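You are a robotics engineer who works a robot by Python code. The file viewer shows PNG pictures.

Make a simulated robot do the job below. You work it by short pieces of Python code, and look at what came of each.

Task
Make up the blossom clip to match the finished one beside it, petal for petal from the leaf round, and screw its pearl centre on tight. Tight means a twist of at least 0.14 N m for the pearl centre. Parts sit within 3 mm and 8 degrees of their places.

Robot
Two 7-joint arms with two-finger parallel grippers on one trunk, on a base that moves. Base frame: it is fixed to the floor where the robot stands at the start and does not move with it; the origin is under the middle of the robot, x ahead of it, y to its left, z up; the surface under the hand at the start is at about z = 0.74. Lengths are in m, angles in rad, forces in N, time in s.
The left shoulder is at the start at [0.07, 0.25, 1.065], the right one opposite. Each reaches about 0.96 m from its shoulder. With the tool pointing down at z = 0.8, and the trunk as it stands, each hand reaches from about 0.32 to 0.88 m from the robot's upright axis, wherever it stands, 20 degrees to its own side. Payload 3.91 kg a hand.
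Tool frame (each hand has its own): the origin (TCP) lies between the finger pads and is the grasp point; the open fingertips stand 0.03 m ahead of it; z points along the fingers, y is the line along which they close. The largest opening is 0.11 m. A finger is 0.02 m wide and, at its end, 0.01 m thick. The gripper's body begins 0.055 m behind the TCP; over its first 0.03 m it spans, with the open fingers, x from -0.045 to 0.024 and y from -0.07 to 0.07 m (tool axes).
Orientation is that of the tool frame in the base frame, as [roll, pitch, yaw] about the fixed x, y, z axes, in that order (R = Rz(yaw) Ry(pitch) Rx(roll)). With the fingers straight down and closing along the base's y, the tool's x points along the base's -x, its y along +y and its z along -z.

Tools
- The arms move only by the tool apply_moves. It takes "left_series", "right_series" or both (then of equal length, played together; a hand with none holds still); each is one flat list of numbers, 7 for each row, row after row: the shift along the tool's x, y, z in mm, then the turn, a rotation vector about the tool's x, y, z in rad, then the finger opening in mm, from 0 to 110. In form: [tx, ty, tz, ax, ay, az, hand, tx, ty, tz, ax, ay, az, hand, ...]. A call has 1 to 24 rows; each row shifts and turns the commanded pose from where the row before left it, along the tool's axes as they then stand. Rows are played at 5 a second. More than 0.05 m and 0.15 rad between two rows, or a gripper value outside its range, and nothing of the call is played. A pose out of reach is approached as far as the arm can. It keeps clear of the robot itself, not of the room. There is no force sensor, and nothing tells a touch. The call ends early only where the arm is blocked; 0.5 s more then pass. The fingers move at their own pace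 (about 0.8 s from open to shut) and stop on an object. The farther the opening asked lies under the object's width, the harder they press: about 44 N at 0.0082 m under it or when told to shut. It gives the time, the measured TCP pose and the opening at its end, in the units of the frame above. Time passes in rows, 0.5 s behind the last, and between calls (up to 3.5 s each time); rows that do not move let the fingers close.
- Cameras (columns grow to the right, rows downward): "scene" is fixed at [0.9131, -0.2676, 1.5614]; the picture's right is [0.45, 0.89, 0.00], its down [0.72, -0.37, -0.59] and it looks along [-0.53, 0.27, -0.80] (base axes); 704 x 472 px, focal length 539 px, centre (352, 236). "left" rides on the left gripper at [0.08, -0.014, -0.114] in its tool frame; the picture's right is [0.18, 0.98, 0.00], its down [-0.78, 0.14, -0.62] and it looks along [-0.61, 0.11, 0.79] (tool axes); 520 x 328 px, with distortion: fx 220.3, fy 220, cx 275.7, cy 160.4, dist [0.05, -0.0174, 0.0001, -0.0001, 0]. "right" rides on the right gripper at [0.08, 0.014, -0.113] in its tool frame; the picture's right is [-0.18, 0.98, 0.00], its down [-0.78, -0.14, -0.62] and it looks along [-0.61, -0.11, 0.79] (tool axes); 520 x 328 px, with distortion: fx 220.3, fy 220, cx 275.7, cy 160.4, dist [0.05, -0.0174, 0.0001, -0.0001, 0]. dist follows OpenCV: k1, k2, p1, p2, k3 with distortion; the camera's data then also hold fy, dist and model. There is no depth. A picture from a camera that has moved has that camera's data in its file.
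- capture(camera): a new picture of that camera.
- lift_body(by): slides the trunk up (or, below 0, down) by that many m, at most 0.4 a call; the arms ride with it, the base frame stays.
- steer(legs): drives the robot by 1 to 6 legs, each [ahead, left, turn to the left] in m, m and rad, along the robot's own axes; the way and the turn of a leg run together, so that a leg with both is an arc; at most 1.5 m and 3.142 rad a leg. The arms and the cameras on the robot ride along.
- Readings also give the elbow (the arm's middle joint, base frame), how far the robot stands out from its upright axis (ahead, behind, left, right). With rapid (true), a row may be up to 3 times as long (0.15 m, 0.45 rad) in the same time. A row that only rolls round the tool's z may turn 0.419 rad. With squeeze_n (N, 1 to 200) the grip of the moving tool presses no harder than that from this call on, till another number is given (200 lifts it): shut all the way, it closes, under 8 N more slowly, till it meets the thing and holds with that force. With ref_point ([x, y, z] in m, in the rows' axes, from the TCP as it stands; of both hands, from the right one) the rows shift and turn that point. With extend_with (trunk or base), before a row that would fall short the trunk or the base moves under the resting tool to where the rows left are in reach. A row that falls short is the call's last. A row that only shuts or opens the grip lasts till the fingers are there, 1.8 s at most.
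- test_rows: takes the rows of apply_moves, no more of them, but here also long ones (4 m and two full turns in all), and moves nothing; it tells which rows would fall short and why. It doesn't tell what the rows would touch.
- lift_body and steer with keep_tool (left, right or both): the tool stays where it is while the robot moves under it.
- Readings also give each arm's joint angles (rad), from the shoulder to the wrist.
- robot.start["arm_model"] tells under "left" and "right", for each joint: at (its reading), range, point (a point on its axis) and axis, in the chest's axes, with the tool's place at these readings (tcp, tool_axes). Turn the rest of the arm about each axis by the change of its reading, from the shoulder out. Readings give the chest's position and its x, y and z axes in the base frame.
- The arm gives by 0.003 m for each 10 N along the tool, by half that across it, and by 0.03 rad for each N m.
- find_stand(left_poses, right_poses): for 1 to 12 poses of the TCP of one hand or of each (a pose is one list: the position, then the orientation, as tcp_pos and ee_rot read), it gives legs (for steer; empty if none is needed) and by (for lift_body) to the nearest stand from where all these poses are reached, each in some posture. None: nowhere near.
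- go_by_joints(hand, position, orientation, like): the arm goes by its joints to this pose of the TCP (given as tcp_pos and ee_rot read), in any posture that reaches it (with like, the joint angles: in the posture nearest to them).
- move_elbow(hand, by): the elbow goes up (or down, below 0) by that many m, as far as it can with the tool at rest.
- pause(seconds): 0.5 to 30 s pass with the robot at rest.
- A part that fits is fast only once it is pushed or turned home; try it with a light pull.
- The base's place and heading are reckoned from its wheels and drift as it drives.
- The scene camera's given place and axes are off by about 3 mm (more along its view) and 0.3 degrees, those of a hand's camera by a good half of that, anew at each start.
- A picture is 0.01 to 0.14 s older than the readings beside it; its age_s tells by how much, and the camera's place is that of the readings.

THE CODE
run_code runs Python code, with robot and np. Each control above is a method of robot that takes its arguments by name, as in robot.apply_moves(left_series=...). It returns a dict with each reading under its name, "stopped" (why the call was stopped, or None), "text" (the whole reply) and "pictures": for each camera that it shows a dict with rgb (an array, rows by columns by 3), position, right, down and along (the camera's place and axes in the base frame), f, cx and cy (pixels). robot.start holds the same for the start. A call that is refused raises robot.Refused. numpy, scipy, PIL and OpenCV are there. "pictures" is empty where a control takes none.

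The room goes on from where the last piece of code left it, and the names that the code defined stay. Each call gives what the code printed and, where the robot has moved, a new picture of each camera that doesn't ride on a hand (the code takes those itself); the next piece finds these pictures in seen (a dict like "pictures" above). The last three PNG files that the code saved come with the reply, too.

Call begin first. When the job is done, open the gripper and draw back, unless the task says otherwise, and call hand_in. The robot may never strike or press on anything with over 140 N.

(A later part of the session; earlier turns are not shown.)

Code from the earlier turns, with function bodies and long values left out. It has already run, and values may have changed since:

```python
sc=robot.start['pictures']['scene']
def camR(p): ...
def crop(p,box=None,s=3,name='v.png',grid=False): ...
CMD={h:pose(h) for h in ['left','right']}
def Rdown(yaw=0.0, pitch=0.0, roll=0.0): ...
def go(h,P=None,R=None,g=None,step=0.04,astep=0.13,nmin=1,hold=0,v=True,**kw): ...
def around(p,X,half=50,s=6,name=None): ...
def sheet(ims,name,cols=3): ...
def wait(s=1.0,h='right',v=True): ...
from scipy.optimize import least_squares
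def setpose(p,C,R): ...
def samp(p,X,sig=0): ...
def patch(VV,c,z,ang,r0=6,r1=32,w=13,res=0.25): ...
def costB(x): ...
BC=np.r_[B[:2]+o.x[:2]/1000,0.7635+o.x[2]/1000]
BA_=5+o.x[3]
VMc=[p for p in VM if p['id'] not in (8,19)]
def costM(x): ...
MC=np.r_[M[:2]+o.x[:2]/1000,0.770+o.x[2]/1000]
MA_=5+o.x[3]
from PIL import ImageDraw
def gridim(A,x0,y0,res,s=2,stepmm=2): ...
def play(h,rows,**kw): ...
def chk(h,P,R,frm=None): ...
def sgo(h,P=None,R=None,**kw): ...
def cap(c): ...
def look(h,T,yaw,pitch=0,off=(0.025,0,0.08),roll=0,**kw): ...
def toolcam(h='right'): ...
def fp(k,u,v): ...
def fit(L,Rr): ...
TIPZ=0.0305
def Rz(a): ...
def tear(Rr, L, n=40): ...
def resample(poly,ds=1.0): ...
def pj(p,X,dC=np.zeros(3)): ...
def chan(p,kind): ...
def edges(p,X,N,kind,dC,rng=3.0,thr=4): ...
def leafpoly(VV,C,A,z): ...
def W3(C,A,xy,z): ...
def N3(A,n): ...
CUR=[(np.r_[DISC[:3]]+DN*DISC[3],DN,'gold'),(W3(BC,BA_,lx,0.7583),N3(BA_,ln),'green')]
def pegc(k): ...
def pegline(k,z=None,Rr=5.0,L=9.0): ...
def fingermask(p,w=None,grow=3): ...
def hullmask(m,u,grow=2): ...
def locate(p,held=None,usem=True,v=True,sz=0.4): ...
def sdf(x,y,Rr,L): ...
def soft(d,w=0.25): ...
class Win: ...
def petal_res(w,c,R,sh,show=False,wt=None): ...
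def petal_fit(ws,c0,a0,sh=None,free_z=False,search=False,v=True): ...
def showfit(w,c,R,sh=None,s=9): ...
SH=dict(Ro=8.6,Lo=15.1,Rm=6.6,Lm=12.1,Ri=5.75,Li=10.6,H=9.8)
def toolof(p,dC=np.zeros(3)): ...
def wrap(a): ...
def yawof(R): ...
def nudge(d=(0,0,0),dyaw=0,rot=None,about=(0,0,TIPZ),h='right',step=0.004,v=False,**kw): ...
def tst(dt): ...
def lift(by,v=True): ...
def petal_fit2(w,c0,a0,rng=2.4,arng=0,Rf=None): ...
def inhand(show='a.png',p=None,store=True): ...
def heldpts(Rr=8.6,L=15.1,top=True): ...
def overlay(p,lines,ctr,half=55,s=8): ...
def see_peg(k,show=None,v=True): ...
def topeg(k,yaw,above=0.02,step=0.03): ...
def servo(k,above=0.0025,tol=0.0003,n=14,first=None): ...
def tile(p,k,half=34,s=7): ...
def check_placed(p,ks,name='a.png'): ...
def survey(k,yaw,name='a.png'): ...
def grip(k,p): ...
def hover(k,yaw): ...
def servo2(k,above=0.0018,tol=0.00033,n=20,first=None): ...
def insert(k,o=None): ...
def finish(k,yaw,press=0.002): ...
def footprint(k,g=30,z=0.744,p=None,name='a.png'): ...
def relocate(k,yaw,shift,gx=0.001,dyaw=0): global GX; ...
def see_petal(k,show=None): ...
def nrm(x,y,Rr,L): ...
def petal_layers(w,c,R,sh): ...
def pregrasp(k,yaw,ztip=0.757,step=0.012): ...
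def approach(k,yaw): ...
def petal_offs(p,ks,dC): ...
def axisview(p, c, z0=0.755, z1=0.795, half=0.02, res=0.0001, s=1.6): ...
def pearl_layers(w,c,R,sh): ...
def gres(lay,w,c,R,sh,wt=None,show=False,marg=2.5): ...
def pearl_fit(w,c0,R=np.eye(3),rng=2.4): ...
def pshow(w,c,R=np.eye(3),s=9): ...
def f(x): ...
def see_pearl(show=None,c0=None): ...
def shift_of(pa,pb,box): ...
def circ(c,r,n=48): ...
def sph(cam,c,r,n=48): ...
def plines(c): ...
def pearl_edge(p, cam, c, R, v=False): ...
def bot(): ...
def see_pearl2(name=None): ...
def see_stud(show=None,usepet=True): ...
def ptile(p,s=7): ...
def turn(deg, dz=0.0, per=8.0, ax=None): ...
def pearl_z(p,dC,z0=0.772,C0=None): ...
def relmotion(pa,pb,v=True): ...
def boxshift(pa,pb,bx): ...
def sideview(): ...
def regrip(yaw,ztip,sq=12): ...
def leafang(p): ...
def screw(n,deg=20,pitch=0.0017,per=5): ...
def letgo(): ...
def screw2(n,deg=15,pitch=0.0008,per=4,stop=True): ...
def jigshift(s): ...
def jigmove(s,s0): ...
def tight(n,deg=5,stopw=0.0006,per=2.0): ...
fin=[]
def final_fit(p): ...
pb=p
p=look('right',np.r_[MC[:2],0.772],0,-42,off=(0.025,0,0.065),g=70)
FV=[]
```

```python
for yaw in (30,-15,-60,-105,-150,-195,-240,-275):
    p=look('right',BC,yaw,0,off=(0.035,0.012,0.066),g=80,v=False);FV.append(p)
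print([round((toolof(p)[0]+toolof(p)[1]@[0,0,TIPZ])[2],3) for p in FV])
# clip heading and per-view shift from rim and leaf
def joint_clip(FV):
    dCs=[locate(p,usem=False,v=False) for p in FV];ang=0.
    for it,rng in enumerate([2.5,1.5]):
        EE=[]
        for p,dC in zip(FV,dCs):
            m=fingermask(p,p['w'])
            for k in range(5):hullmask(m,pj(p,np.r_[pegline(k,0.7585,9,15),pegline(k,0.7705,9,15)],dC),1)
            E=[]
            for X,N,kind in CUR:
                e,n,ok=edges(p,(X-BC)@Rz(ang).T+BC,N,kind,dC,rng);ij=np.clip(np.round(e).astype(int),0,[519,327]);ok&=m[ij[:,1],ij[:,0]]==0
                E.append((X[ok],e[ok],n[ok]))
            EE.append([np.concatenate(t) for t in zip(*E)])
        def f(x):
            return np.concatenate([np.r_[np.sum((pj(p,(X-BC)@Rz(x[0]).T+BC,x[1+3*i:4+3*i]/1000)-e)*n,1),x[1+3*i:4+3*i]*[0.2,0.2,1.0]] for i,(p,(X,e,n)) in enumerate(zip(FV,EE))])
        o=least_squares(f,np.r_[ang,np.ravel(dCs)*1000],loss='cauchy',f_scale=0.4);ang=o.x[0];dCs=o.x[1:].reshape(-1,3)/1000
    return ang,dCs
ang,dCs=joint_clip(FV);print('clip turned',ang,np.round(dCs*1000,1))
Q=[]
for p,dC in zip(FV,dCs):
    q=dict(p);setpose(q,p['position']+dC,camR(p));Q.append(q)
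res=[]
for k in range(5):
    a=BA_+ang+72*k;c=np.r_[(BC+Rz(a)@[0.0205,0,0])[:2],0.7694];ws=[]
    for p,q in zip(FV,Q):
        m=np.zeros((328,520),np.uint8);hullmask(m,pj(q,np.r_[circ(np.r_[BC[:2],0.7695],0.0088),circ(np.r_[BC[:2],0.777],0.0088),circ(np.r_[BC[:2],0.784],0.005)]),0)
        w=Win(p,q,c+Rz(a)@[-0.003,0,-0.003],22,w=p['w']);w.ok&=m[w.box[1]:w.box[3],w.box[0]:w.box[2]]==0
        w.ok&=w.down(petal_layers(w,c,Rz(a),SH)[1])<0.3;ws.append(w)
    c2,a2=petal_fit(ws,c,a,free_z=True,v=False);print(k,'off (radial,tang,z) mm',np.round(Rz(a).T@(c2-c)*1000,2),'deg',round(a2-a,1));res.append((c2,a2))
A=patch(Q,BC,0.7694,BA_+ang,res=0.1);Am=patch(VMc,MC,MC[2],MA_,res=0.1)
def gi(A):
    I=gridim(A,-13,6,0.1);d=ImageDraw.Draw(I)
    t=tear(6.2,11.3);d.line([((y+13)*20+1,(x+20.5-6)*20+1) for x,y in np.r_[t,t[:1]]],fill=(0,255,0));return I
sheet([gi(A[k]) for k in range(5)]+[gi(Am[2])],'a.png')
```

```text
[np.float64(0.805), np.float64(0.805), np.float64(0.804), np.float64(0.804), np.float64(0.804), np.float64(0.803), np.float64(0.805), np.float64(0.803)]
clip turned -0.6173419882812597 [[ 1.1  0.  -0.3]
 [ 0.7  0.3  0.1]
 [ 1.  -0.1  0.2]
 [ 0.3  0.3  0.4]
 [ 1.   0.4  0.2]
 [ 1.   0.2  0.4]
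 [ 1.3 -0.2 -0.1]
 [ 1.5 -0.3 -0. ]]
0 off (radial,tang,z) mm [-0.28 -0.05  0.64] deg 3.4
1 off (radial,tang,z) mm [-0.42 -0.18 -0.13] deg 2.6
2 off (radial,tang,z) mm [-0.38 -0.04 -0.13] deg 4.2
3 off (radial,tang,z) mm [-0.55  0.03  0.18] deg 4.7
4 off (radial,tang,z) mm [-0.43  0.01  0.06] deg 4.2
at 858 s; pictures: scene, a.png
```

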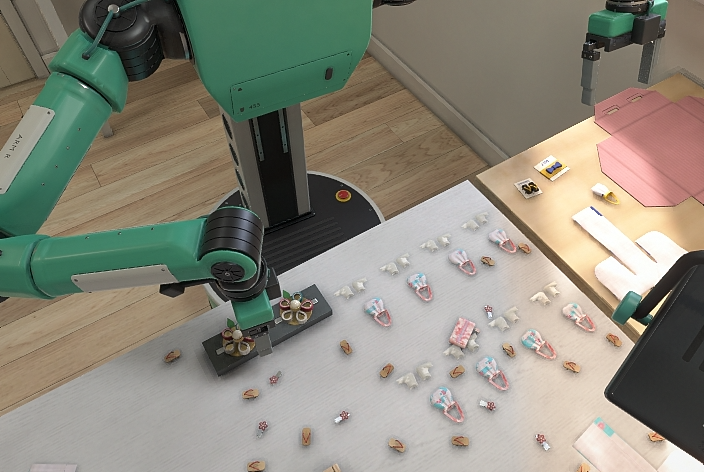

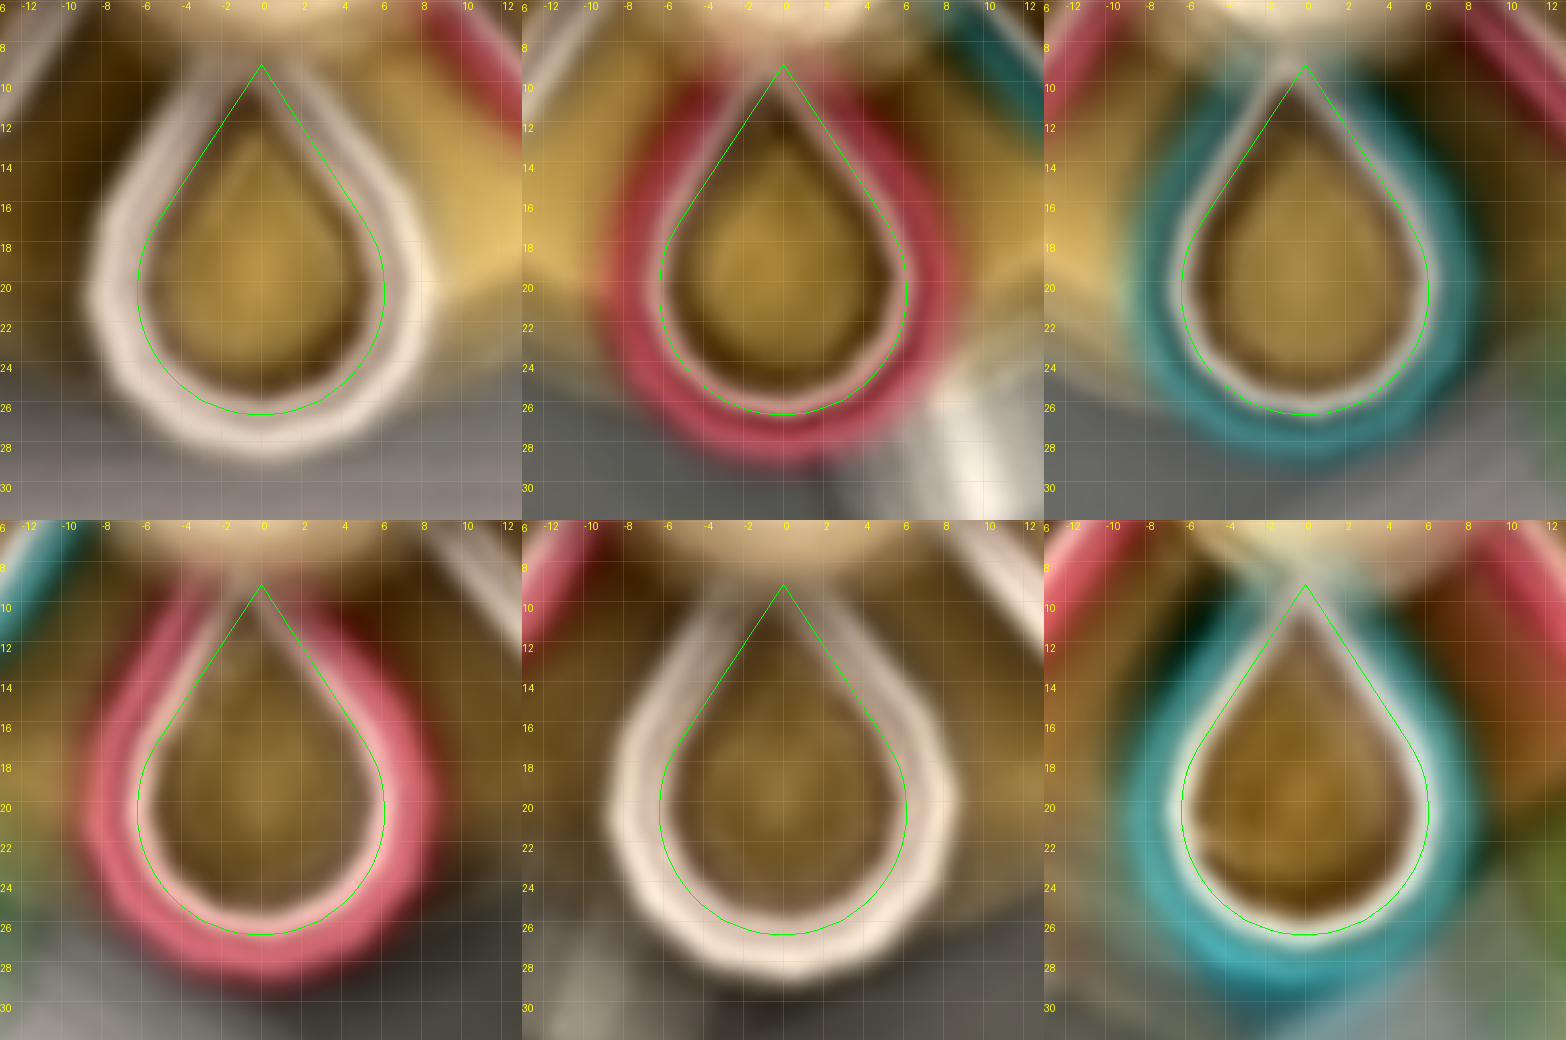

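```python
sgo('right',CMD['right'][0]+[0,0,0.06],step=0.02)
sgo('right',[0.47,-0.33,0.95],Rdown(-140),g=110)
sgo('right',[0.44,-0.40,1.0],Rdown(-10))
go('right',hold=2,squeeze_n=200,v=False);wait(2)
s=cap('scene')
sheet([crop(sc,(140,180,640,472),1.9,None),crop(s,(140,180,640,472),1.9,None)],'a.png',2)
crop(s,(195,275,345,385),9,'b.png');print(jigshift(s))
```

```text
right t 859.1 pos [ 0.5061 -0.2282  0.8944] err mm [-2.   -2.79  4.36] deg [ 0.05 -0.1   0.18] w 0.0796
right t 865.8 pos [ 0.4679 -0.3316  0.9551] err mm [-2.1 -1.6  5.1] deg [-0.14  0.03 -0.52] w 0.1097
right t 872.5 pos [ 0.4374 -0.4018  1.0039] err mm [-2.6 -1.8  3.9] deg [-0.    0.18 -0.35] w 0.1097
  wait t 875.2 pos [ 0.4375 -0.4018  1.0039] err [-2.5 -1.8  3.9] [-0.    0.18 -0.35] w 0.1097 chest [0.0023, -0.0003, 1.0642]
{'c1': array([-0.01, -0.09]), 'c2': array([-0.13,  0.09]), 'c3': array([-0.24, -0.58]), 'model': array([-0.14, -0.13]), 'sandal': array([-0.01, -0.02])}
at 875 s; pictures: scene, a.png, b.png
```

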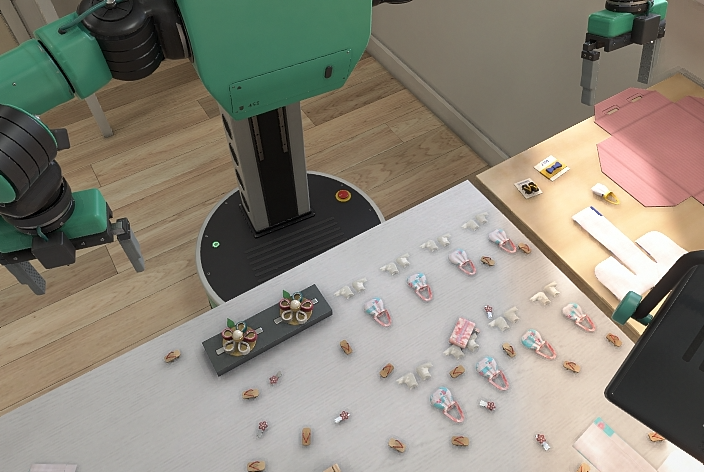

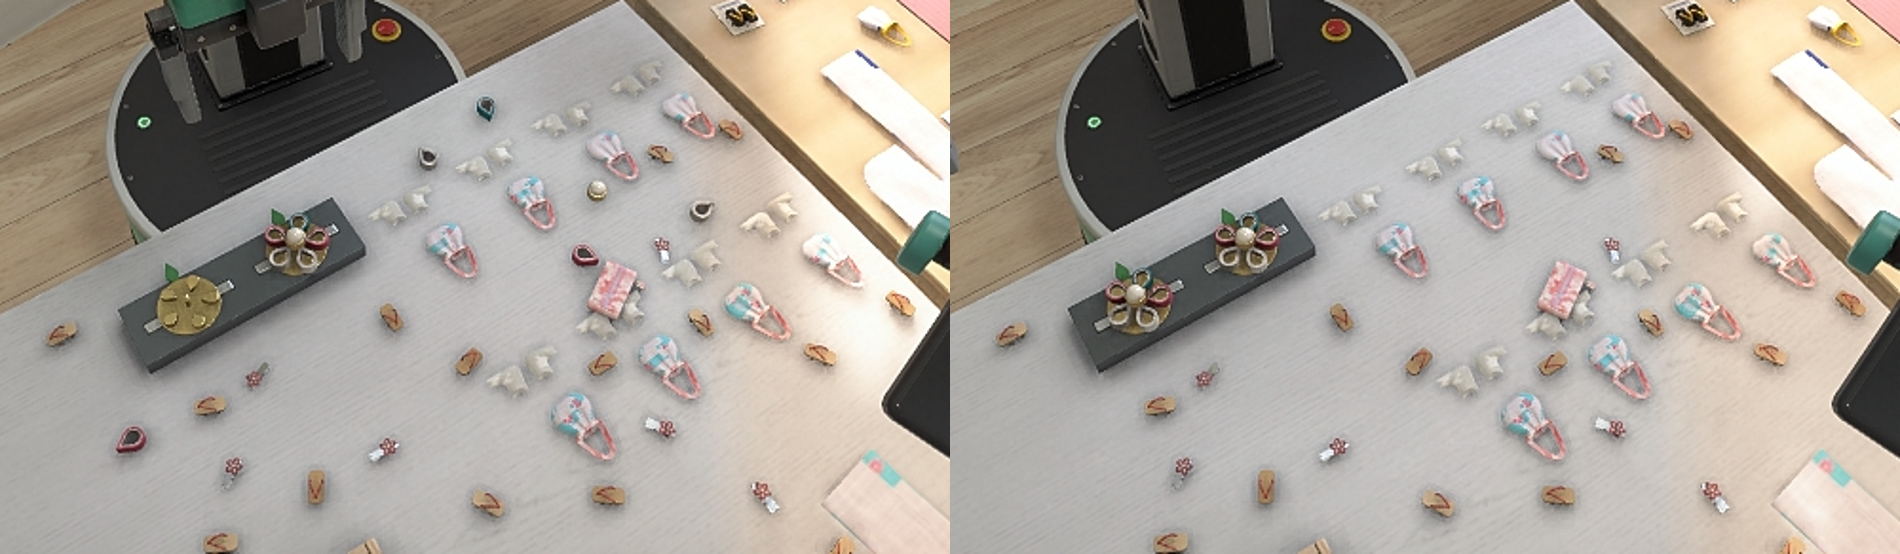

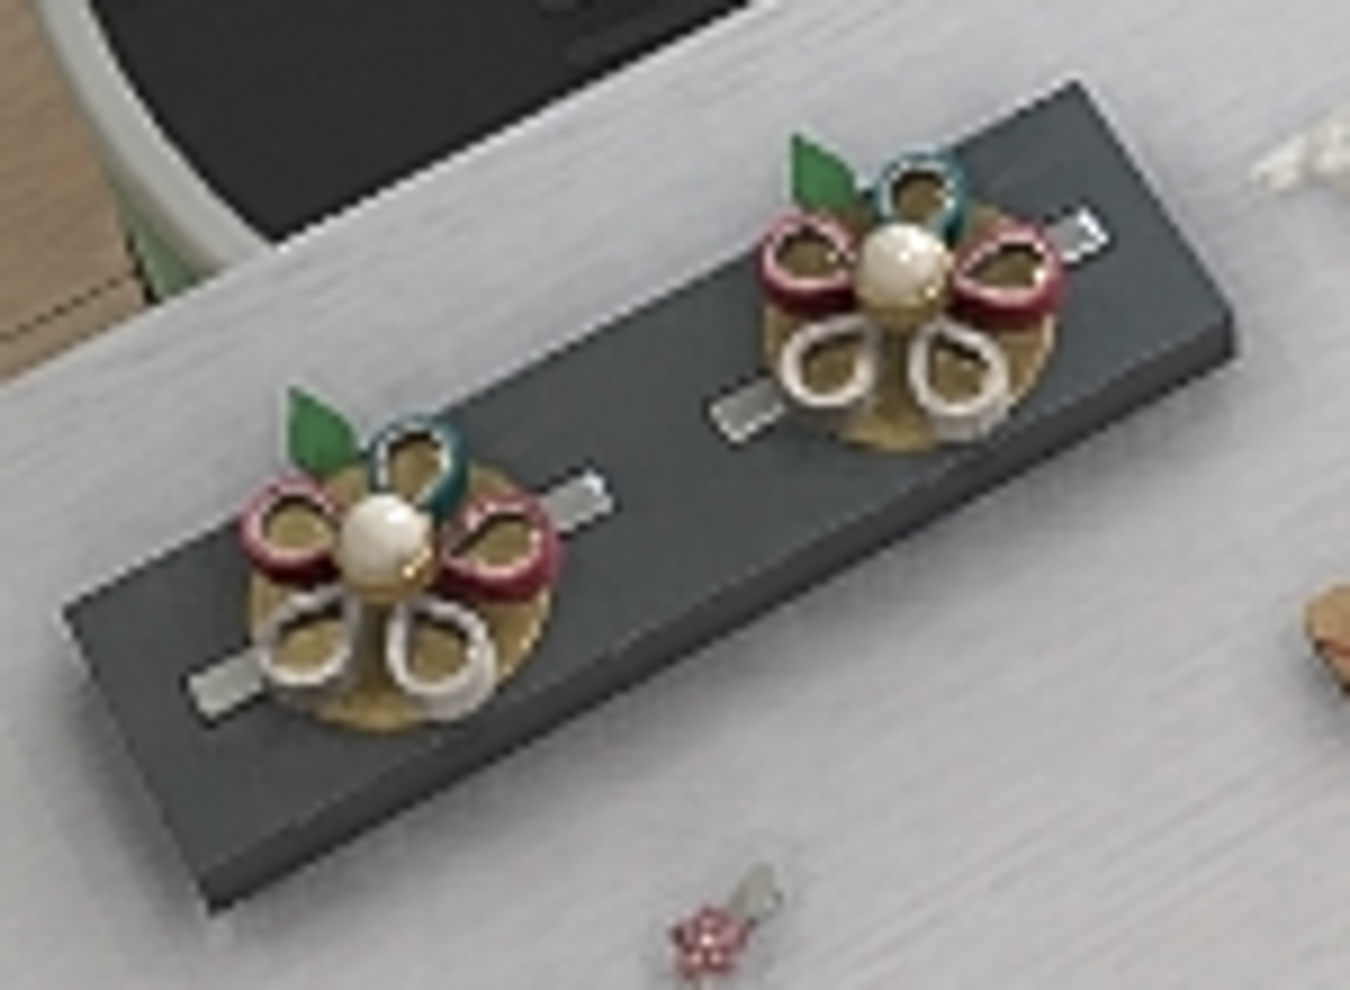

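Request:
hand_in()

```text
Handed in.
```

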